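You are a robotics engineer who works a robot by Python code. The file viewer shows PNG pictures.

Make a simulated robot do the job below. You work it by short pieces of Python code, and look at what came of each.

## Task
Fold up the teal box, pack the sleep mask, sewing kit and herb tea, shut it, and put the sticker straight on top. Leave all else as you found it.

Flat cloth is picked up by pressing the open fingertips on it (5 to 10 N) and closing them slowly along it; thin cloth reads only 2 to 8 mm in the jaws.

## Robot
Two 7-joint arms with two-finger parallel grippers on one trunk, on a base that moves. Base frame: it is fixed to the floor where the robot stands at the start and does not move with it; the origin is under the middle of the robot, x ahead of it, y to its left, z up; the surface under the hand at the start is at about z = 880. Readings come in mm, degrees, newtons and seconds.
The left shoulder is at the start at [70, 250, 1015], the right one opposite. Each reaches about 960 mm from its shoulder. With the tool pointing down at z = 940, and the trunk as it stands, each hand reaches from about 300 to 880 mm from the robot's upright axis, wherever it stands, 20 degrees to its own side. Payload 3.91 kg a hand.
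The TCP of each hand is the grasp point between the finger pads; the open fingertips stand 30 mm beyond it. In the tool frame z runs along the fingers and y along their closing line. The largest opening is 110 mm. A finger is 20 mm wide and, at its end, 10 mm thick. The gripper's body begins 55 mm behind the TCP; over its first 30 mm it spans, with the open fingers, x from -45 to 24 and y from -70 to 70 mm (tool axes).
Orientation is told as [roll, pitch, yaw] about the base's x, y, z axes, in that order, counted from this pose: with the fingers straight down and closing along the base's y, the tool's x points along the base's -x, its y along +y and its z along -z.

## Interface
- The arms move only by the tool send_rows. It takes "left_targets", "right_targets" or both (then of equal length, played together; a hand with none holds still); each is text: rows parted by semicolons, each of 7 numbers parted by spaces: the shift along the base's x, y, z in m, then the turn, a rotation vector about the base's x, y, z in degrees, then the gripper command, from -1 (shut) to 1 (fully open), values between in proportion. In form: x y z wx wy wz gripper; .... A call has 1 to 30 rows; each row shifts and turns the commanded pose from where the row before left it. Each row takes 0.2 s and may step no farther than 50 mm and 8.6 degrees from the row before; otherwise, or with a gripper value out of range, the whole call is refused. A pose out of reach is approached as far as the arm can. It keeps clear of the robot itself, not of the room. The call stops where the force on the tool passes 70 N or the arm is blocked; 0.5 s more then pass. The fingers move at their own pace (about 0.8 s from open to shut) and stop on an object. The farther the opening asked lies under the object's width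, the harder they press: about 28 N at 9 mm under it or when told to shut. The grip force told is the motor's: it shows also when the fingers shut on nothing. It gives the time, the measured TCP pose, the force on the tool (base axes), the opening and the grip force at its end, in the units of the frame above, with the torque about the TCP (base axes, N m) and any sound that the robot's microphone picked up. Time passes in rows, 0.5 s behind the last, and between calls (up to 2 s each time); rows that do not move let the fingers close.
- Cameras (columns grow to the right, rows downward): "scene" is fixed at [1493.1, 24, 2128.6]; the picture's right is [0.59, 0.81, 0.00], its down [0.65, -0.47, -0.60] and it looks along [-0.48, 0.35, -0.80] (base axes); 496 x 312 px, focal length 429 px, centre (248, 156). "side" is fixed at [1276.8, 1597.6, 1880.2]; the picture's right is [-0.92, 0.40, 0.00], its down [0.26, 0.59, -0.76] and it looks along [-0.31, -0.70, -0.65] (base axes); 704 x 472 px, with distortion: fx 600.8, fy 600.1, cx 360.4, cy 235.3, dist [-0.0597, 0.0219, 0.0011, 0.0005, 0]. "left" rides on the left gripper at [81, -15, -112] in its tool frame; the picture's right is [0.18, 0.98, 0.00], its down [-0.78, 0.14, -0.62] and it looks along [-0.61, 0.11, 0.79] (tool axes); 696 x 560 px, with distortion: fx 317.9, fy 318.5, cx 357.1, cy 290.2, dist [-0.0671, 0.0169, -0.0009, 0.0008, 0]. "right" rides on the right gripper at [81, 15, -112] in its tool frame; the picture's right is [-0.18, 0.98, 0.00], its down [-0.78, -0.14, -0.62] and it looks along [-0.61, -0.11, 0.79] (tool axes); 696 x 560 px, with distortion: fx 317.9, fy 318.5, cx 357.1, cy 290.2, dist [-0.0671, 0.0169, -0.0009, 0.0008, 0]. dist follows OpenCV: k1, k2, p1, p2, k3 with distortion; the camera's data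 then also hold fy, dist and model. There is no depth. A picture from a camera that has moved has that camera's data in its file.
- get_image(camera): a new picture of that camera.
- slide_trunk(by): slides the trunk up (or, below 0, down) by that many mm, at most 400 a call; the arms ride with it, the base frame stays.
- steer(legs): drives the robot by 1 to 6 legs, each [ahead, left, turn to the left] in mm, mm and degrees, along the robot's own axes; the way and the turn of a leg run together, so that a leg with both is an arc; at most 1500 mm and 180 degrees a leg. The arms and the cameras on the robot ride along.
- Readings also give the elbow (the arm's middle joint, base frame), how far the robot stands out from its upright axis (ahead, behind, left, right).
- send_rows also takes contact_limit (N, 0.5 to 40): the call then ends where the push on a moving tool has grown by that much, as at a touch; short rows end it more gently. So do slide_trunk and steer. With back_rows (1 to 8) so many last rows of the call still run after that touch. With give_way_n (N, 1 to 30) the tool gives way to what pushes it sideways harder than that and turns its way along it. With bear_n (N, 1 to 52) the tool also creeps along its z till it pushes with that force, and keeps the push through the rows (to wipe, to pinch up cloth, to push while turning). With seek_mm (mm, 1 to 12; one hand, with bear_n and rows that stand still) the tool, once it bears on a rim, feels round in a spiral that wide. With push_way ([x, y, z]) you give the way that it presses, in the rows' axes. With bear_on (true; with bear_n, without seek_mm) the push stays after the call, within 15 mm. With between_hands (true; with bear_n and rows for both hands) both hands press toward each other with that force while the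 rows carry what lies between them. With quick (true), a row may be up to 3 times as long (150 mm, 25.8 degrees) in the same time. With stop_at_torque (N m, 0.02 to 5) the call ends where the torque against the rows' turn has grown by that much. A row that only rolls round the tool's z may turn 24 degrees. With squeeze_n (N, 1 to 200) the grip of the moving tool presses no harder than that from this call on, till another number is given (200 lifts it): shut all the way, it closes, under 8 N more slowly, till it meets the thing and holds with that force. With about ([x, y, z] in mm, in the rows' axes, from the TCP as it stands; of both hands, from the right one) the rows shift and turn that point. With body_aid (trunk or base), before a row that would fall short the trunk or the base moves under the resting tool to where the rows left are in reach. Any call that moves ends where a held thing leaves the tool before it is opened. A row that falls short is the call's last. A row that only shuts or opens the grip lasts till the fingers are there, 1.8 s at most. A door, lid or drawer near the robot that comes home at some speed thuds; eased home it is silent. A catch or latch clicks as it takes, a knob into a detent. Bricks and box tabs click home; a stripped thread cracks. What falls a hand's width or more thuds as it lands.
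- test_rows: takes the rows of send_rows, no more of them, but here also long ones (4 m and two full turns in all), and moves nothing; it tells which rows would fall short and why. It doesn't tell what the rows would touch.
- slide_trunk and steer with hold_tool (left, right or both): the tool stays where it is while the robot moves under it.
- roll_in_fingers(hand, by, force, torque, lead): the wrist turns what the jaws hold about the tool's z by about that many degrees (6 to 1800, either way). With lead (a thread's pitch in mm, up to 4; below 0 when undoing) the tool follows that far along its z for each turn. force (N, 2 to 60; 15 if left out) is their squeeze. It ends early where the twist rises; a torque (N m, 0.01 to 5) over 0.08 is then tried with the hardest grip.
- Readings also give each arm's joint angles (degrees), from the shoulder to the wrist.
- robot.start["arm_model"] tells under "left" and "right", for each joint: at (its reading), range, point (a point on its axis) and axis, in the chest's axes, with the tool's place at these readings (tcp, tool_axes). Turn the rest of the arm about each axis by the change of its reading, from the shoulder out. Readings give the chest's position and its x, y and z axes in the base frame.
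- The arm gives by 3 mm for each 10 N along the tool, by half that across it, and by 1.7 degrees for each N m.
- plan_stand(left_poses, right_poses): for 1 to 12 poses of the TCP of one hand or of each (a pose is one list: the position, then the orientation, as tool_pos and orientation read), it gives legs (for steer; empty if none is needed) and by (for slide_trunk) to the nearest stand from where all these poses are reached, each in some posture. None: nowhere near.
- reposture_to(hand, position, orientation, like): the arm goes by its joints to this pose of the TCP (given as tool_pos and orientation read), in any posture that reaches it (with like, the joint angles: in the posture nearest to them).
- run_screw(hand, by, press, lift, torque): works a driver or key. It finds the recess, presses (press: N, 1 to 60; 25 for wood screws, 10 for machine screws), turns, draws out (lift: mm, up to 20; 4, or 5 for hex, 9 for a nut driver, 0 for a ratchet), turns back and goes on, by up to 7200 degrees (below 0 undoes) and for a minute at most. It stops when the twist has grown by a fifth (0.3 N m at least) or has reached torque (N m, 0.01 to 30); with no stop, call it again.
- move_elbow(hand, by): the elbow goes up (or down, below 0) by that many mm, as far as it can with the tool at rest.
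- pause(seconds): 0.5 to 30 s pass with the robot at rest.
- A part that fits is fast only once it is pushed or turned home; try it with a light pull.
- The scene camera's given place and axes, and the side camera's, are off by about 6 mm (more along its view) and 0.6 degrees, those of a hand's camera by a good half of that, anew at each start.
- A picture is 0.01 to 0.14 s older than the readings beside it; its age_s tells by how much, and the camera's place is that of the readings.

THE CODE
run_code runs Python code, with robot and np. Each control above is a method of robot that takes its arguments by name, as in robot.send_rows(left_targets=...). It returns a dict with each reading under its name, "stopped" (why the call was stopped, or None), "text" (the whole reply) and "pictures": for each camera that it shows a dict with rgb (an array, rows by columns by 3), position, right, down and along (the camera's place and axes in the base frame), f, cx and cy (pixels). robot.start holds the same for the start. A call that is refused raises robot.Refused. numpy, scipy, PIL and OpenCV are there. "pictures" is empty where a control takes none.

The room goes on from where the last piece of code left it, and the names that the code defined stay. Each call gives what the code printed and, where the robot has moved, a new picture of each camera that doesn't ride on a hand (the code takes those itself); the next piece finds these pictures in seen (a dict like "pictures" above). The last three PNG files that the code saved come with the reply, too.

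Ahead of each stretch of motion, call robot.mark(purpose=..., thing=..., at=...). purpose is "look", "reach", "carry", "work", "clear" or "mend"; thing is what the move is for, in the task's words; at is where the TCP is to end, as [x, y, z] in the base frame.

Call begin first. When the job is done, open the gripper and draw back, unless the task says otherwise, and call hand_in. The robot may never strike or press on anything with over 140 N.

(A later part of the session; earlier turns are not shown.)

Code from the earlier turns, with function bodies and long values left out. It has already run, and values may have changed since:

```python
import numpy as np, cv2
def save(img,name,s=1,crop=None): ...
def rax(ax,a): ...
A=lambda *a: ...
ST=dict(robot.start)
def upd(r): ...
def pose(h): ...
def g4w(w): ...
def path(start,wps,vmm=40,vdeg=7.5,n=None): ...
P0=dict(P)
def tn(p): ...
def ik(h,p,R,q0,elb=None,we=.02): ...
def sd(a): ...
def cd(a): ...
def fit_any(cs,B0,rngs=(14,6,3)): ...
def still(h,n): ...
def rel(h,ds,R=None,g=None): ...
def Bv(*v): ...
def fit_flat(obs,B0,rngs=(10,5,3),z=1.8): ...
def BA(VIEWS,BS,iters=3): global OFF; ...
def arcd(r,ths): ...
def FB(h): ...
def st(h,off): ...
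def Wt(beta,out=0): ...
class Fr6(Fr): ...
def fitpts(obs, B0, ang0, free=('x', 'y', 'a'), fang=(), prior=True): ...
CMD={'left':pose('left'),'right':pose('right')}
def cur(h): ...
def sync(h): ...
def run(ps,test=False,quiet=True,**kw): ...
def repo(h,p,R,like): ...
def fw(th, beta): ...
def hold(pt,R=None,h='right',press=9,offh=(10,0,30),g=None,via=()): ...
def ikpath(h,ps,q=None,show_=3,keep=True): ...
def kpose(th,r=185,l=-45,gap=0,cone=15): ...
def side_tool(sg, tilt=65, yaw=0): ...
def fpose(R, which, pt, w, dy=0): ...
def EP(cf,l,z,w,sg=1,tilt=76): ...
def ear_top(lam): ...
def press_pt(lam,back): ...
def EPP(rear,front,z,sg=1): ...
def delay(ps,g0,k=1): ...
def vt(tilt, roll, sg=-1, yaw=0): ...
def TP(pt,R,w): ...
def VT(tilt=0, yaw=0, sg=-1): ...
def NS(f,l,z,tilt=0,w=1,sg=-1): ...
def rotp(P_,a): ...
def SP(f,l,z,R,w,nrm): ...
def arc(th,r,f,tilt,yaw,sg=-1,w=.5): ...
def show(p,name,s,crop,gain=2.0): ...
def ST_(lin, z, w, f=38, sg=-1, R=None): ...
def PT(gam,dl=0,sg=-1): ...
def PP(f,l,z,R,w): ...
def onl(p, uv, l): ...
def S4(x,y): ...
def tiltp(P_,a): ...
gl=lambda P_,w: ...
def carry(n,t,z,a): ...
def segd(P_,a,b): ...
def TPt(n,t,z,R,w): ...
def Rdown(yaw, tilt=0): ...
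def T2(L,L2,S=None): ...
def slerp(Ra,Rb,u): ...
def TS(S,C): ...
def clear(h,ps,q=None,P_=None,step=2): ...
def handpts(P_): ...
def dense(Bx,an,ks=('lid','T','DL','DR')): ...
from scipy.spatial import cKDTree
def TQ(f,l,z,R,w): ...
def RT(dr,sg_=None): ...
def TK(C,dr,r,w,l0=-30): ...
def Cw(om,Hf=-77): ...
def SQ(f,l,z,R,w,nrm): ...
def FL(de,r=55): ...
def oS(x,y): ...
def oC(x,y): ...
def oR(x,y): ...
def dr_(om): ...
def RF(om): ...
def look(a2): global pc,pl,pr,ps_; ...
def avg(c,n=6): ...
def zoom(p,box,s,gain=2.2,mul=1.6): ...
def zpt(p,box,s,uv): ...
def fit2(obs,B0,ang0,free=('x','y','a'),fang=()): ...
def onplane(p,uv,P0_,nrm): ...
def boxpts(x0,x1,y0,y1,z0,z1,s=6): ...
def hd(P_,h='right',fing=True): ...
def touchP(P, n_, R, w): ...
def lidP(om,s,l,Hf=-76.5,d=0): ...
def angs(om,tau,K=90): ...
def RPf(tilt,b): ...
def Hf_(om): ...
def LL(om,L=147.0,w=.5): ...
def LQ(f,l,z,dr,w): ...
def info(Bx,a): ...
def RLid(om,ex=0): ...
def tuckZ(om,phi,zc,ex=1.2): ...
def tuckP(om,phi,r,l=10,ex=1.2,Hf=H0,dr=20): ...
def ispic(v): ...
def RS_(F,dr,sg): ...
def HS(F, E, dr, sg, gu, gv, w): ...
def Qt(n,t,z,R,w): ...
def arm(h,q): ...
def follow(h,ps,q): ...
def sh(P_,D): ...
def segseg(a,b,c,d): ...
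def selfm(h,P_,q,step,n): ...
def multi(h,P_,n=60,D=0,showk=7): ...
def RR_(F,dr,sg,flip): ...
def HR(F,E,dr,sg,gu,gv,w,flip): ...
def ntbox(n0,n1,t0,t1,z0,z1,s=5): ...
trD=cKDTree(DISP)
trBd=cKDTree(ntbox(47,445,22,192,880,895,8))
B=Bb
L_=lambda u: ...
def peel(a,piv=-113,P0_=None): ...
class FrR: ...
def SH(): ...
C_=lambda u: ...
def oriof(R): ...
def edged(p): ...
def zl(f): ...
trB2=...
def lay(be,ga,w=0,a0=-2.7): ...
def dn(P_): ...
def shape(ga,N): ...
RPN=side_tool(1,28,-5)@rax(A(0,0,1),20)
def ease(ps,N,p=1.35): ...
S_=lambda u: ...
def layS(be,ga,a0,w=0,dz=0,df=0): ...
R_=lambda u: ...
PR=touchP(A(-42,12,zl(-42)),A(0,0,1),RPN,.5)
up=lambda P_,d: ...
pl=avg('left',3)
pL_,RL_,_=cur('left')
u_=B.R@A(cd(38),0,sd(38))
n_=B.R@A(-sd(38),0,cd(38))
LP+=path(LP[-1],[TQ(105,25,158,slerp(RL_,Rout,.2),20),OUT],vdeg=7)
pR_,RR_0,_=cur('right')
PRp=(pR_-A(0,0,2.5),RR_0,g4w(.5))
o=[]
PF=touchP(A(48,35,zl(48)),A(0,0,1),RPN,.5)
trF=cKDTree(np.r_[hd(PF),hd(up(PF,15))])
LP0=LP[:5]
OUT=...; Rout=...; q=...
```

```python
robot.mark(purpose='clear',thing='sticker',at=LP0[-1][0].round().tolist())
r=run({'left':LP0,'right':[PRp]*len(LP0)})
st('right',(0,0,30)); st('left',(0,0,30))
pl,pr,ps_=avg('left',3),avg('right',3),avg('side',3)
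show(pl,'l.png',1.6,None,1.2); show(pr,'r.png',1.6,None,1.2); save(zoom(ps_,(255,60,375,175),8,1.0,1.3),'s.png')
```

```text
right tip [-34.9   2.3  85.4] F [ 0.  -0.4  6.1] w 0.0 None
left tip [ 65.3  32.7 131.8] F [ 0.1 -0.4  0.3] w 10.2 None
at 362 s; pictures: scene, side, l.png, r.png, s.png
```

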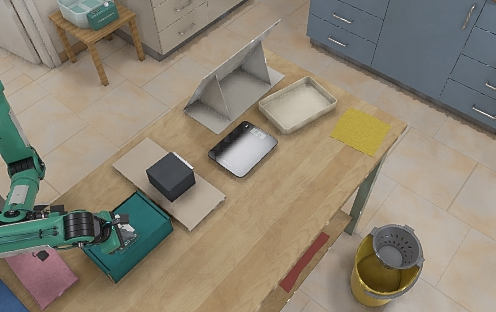

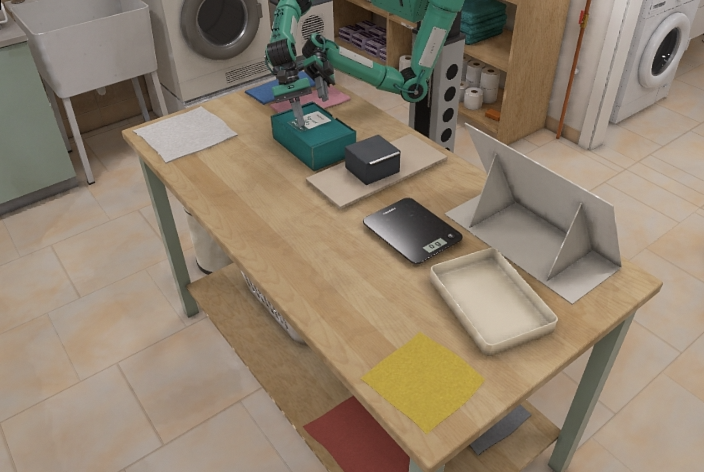

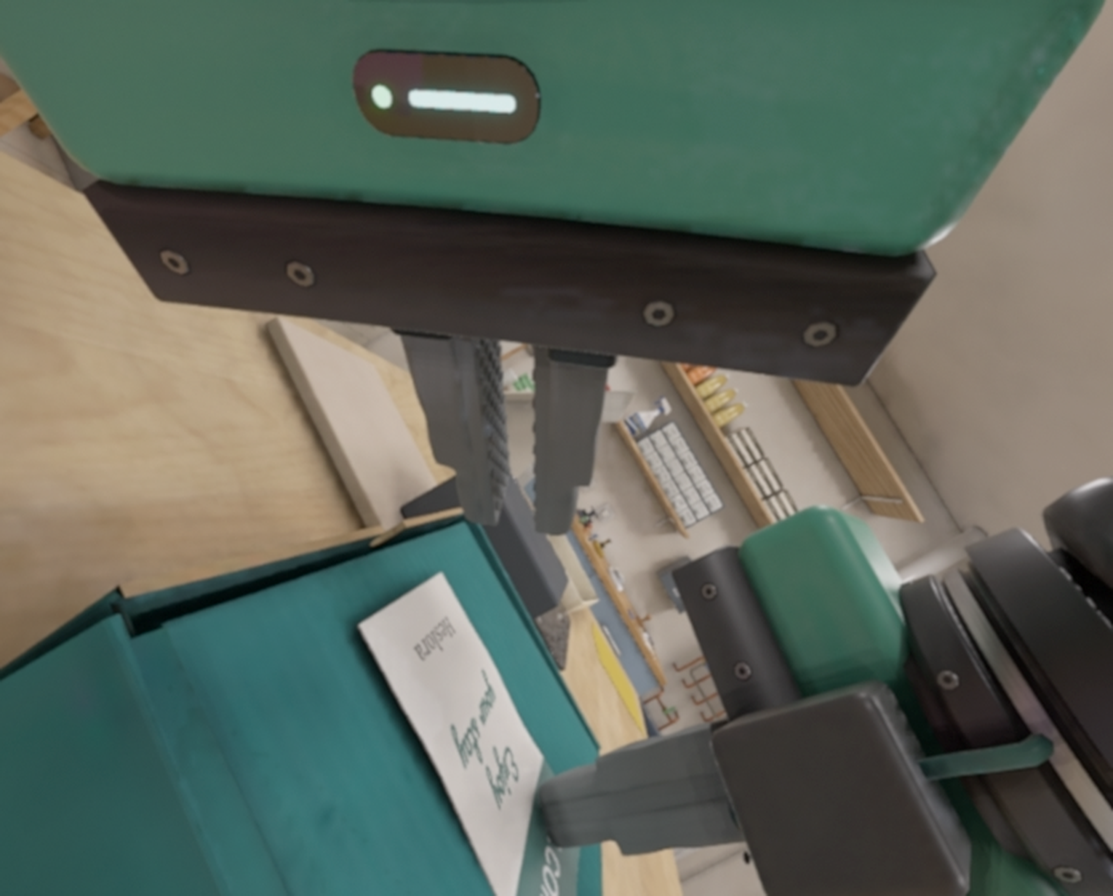

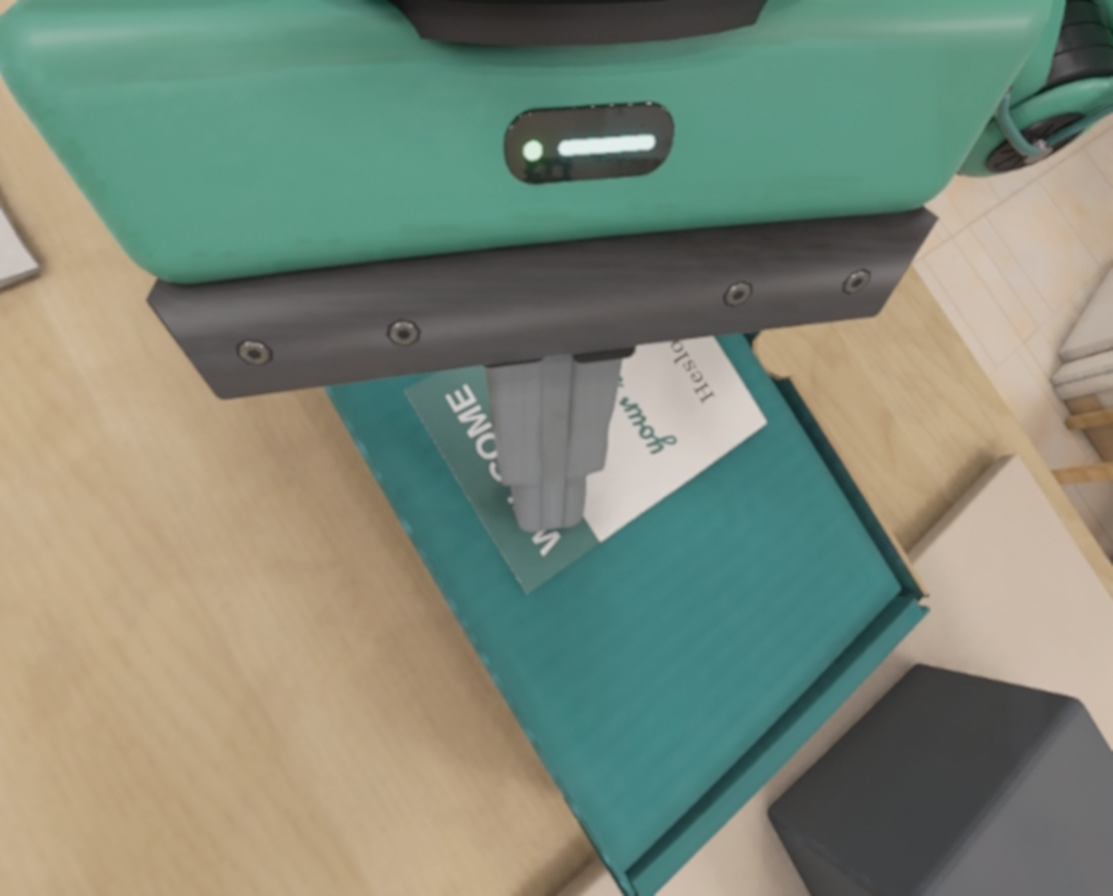

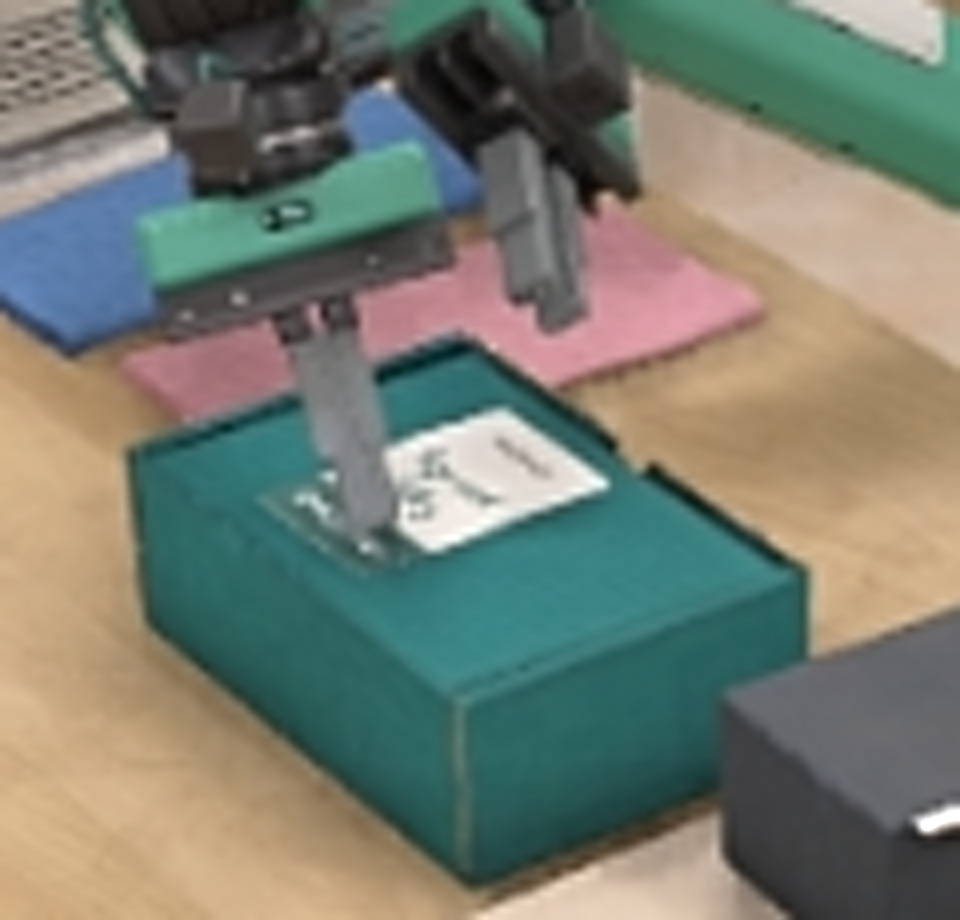

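```python
def dab(f_,l_,d): 
    P_=touchP(A(f_,l_,zl(f_)-2.9+d),A(0,0,1),RPN,.5); return P_
off=CMD['right'][0]-dab(-42,12,-2.5)[0]; off[2]=0; print(off.round(1))
def D_(f_,l_,d): P_=dab(f_,l_,d); return (P_[0]+off,P_[1],P_[2])
def hop(a,b,depth=-4.5): 
    m=((a[0]+b[0])/2,(a[1]+b[1])/2); return [D_(a[0],a[1],5),D_(m[0],m[1],11),D_(b[0],b[1],6),D_(b[0],b[1],0),D_(b[0],b[1],depth)]
Rout=rax(A(0,0,1),-33)@RL_; OUT=TQ(170,-70,158,Rout,100)
LPx=path(cur('left'),[TQ(110,20,152,slerp(RL_,Rout,.2),25),OUT],n=8)
RPs=[D_(-42,12,-4.5)]*3+hop((-42,12),(-8,30))
print([int(cKDTree(hd(a,'left')).query(hd(b))[0].min()) for a,b in zip(LPx,RPs)],int(trD.query(hd(OUT,'left'))[0].min()),int(trBd.query(hd(OUT,'left'))[0].min()))
t_=run({'left':LPx,'right':RPs},test=True)
if 'every row' in t_['text']:
    robot.mark(purpose='work',thing='sticker',at=RPs[-1][0].round().tolist())
    r=run({'left':LPx,'right':RPs}); st('right',(0,0,30))
    last=(-8,30)
    for nx in[(8,6),(30,30),(46,10)]:
        ps=hop(last,nx); robot.mark(purpose='work',thing='sticker',at=ps[-1][0].round().tolist())
        r=run({'right':ps}); st('right',(0,0,30)); last=nx
        if r['stopped'] or FB('right')[2]>22: break
    pl,pr,ps_=avg('left',3),avg('right',3),avg('side',3)
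    show(pl,'l.png',1.6,None,1.2); show(pr,'r.png',1.6,None,1.2); save(zoom(ps_,(255,60,375,175),8,1.0,1.3),'s.png')
```

```text
[-1.4 -1.8  0. ]
[29, 48, 60, 71, 72, 73, 87, 103] 119 108
8 rows; every row is in reach
right tip [-2.2 19.9 84.3] F [-1.  -0.6  8. ] w 0.0 None
right tip [13.2 -4.4 83.6] F [-0.4 -1.   9.5] w 0.0 None
right tip [35.6 21.7 82.2] F [-0.   1.2 10. ] w 0.0 None
right tip [52.1 -0.3 80.5] F [-3.2 -1.3  8.6] w 0.0 None
at 368 s; pictures: scene, side, l.png, r.png, s.png
```

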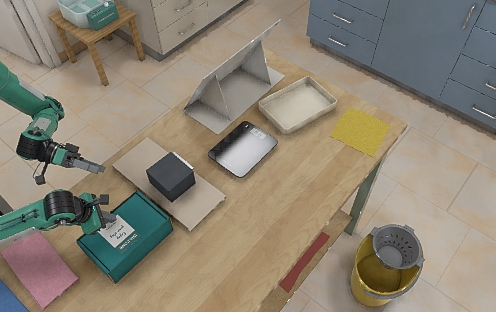

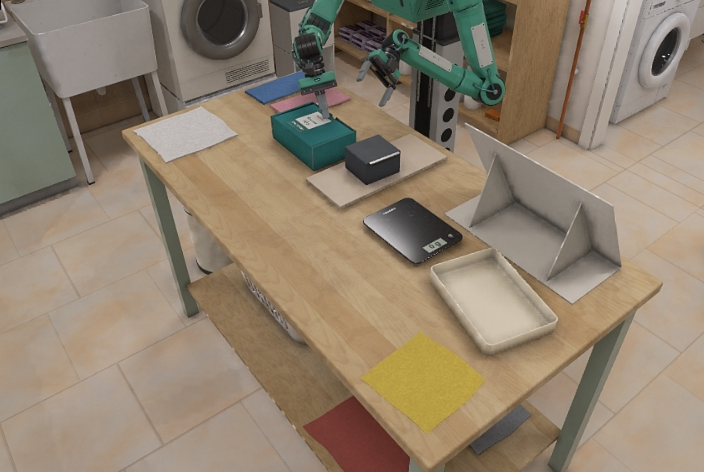

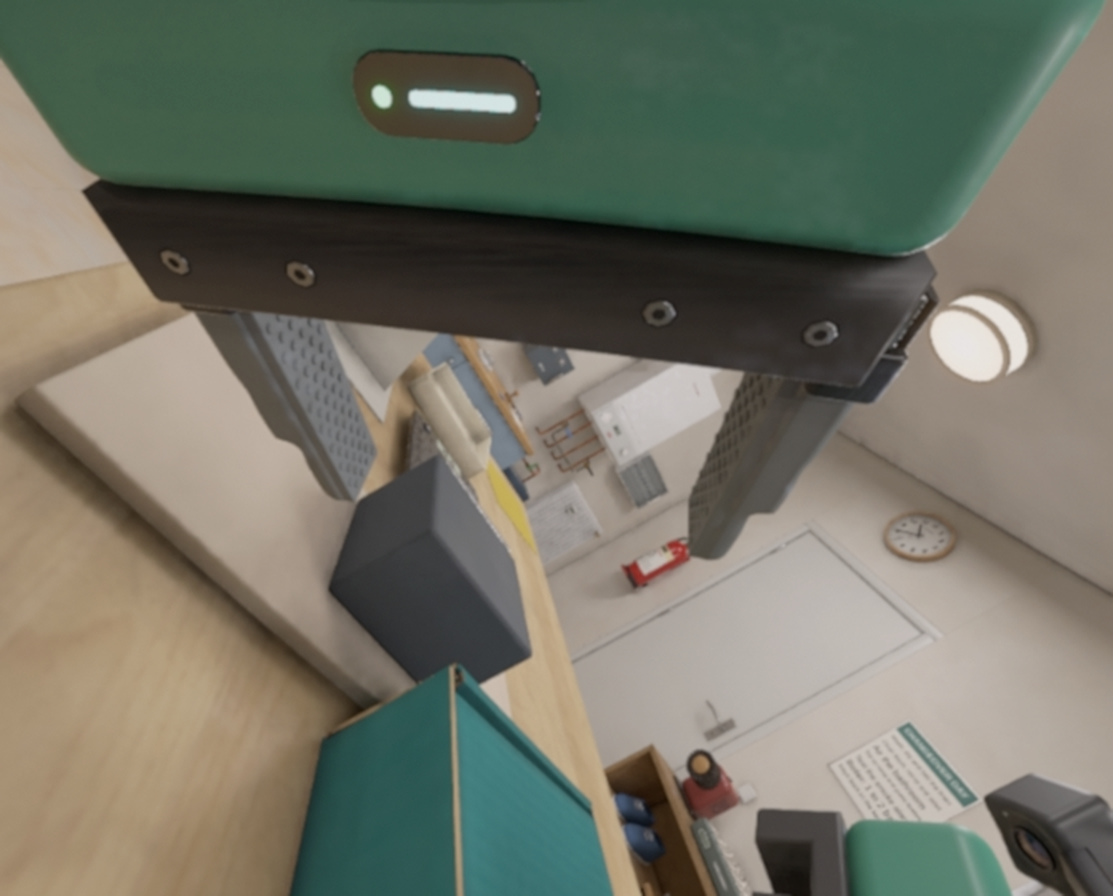

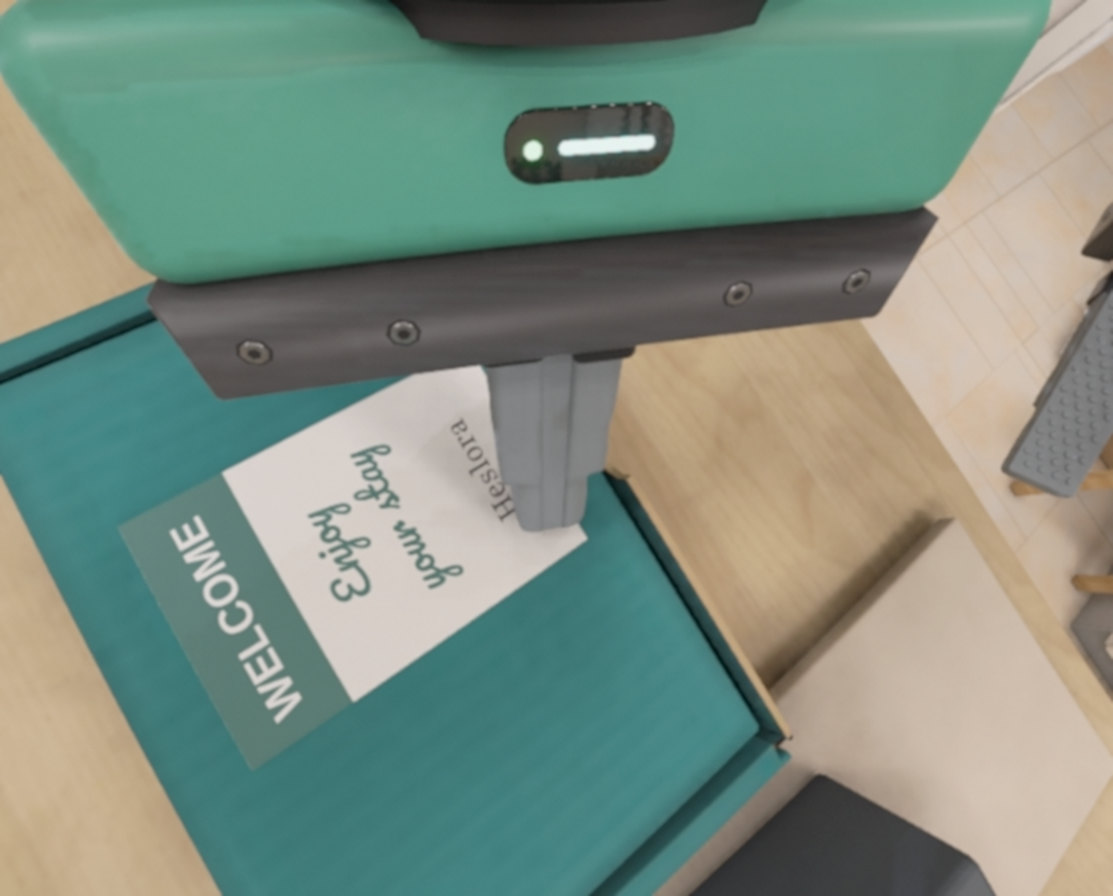

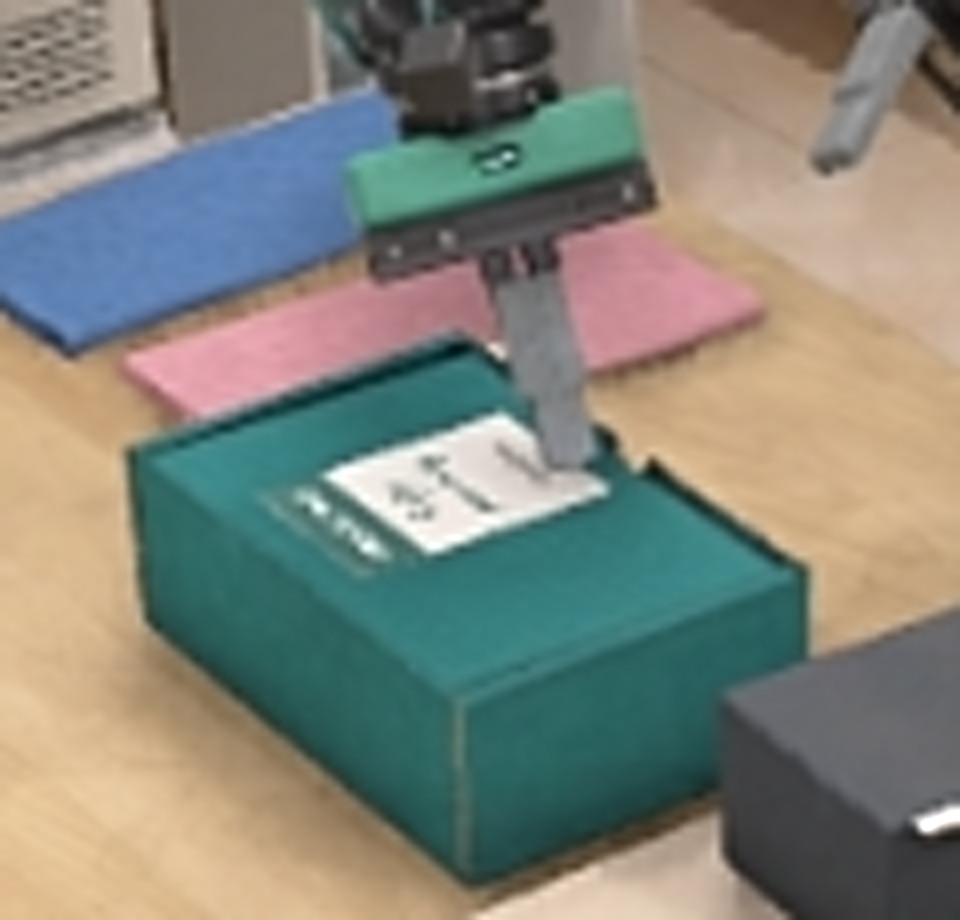

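```python
p_,R_0,g_=cur('right'); END=TQ(15,75,225,side_tool(1,30,0),100)
RPs=[(p_+A(0,0,14),R_0,g_)]+path((p_+A(0,0,14),R_0,g_),[END],n=6)
print([int(trB2.query(hd(P_))[0].min()) for P_ in RPs],int(cKDTree(hd(cur('left'),'left')).query(hd(END))[0].min()))
robot.mark(purpose='clear',thing='sticker',at=END[0].round().tolist())
r=run({'right':RPs}); st('right',(0,0,30))
pl,pr,ps_,pc=avg('left',3),avg('right',4),avg('side',4),avg('scene',4)
save(zoom(pr,(170,200,560,560),2.8,1.3,1.3),'r.png')
save(np.vstack([P0['side']['rgb'][40:472,100:704],ps_['rgb'][40:472,100:704]]),'s.png',1.6)
save(np.vstack([P0['scene']['rgb'],pc['rgb']]),'c.png',2)
```

```text
[5, 26, 47, 68, 90, 113, 136] 125
right tip [ 12.1  74.8 224.1] F [ 0.3 -0.1  0.1] w 100.4 None
at 370 s; pictures: scene, side, r.png, s.png, c.png
```

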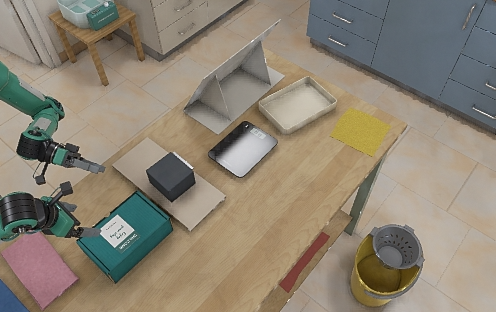

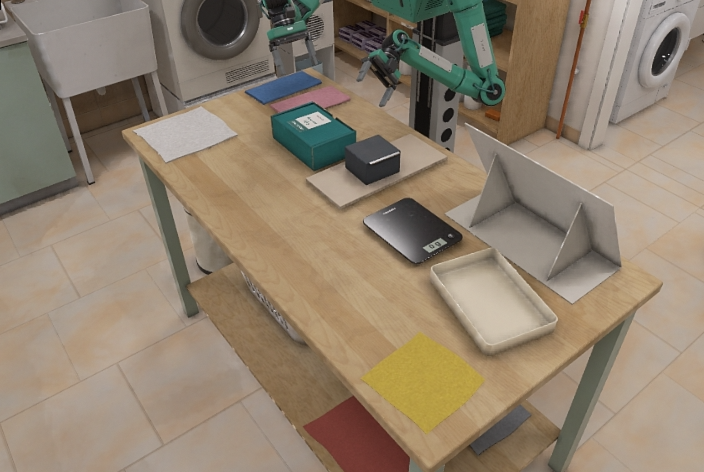

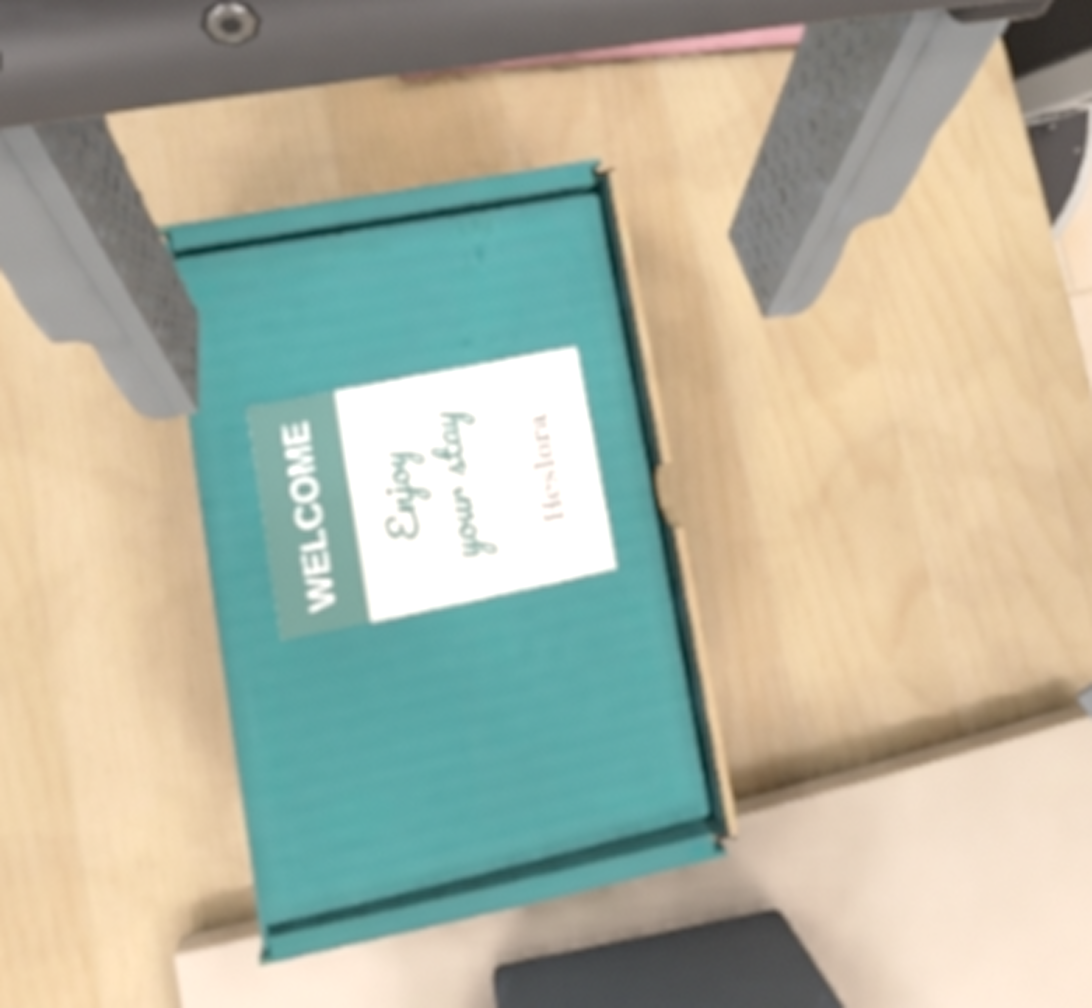

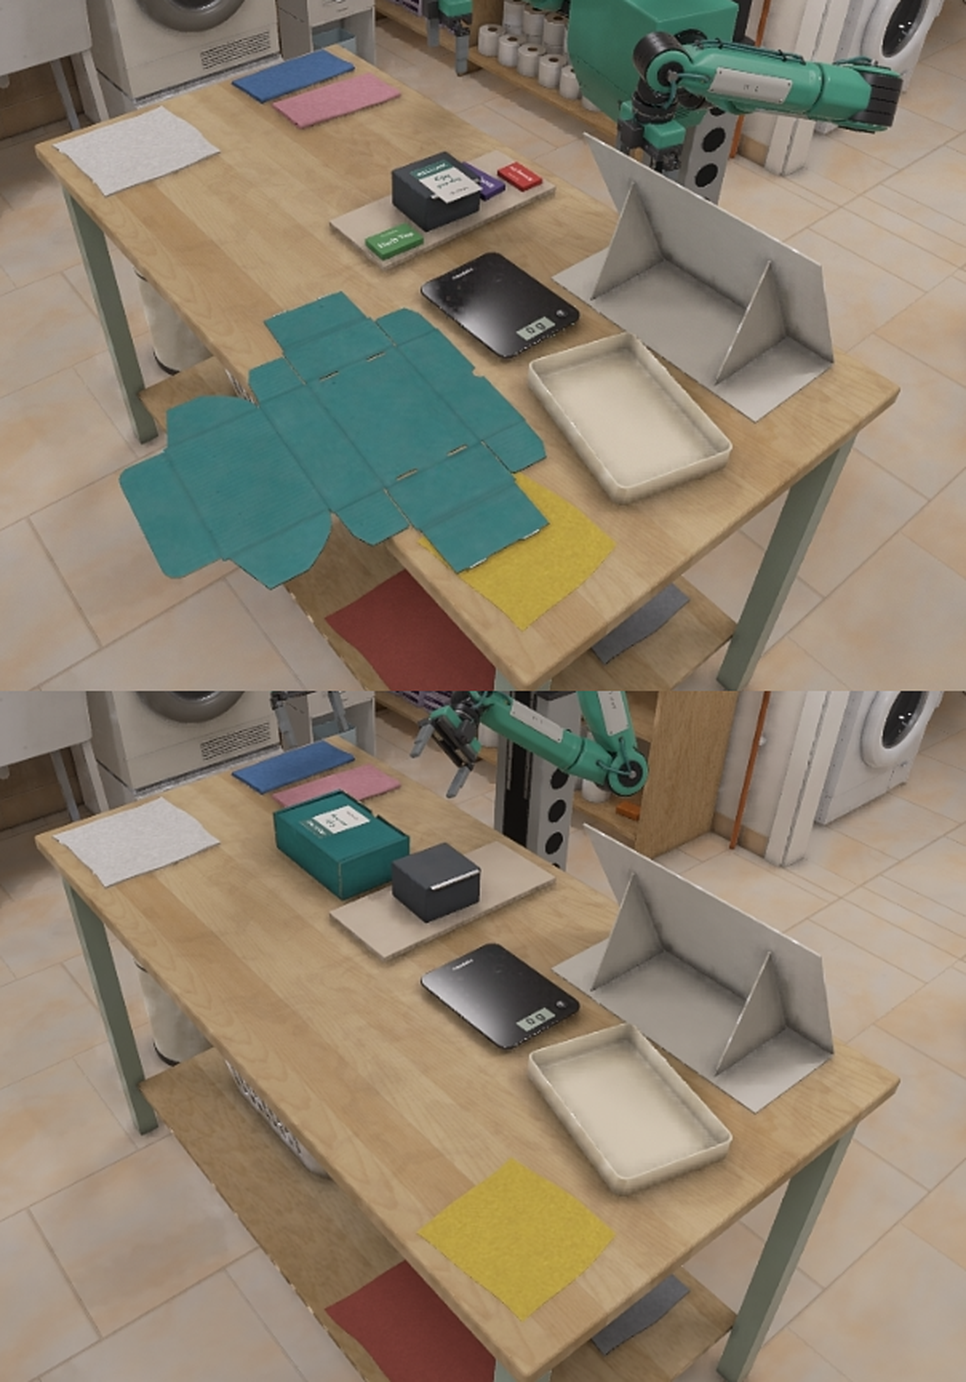

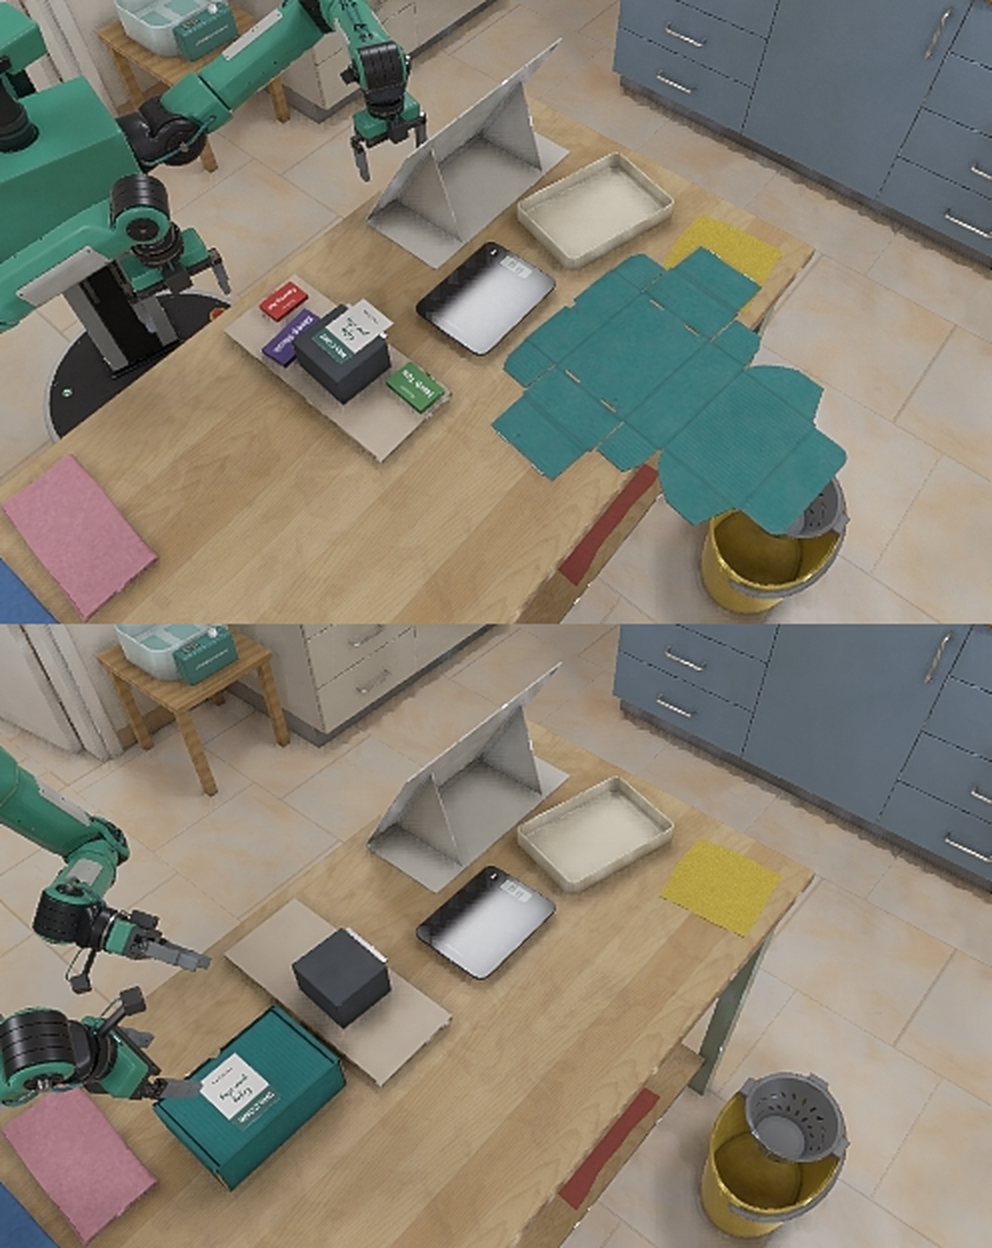

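```python
R_=lambda u:zpt(pr,(170,200),2.8,u)
nl=B.R@A(sd(2.7),0,cd(2.7)); P0_=B.w((0,0,zl(0)))
s_=B.b(onplane(pr,[R_(u) for u in [(246,408),(577,346),(617,569),(280,640)]],P0_,nl)); print('sticker',s_.round(1).tolist(),'centre',s_.mean(0).round(1))
l_=B.b(onplane(pr,[R_(u) for u in [(176,260),(599,196),(706,816),(268,928)]],P0_,nl)); print('lid',l_.round(1).tolist(),'centre',l_.mean(0).round(1))
def yaw(c): 
    a=(c[1]-c[0])+(c[2]-c[3]); b=(c[0]-c[3])+(c[1]-c[2]); return (np.degrees(np.arctan2(a[1],a[0])).round(2),np.degrees(np.arctan2(-b[0],b[1])).round(2))
print(yaw(s_),yaw(l_))
r=upd(robot.pause(seconds=6)); pr2=avg('right',4)
print('picture change',np.abs(cv2.GaussianBlur(pr2['f32']-pr['f32'],(0,0),1.5))[20:300,200:480].max().round(1)); print(r['text'].split('\n')[-1])
save(zoom(pr2,(170,200,560,560),2.8,1.0,1.0),'r.png')
```

```text
sticker [[-55.8, 55.7, 84.0], [57.7, 56.4, 78.6], [57.7, -19.7, 78.6], [-55.7, -18.9, 84.0]] centre [ 0.9 18.4 81.3]
lid [[-71.9, 107.5, 84.7], [75.5, 106.9, 77.8], [73.1, -105.7, 77.9], [-72.6, -104.5, 84.7]] centre [ 1.   1.1 81.3]
(np.float64(-0.02), np.float64(0.04)) (np.float64(-0.35), np.float64(-0.41))
picture change 13.8
stops so far: 1, the hardest at 88 N
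at 376 s; pictures: scene, side, r.png
```

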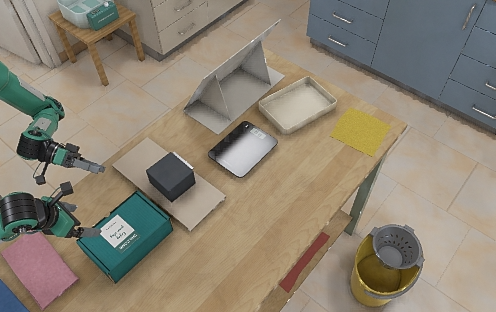

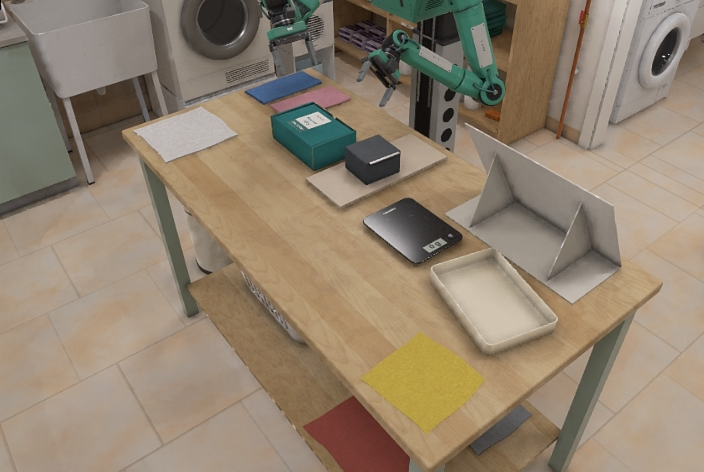

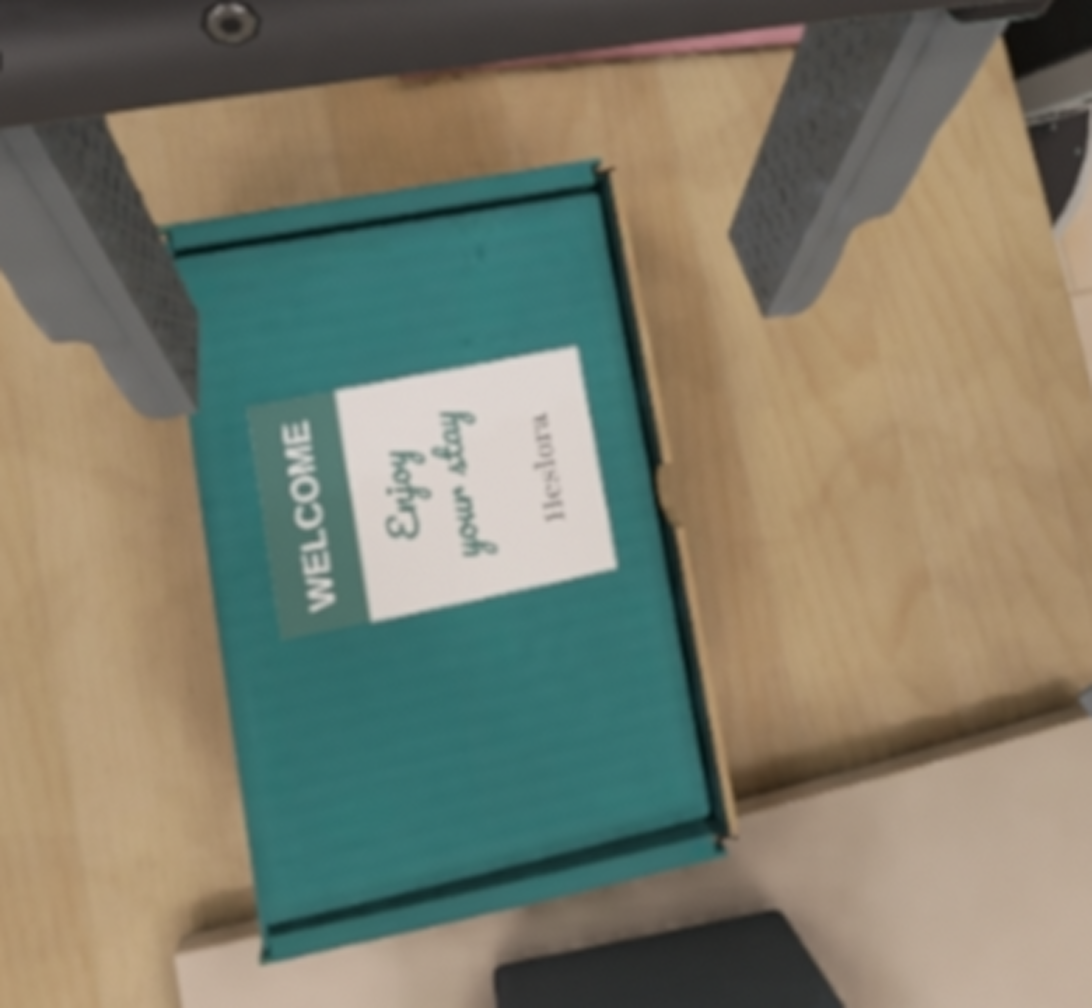

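Request:
hand_in()

```text
Handed in.
```

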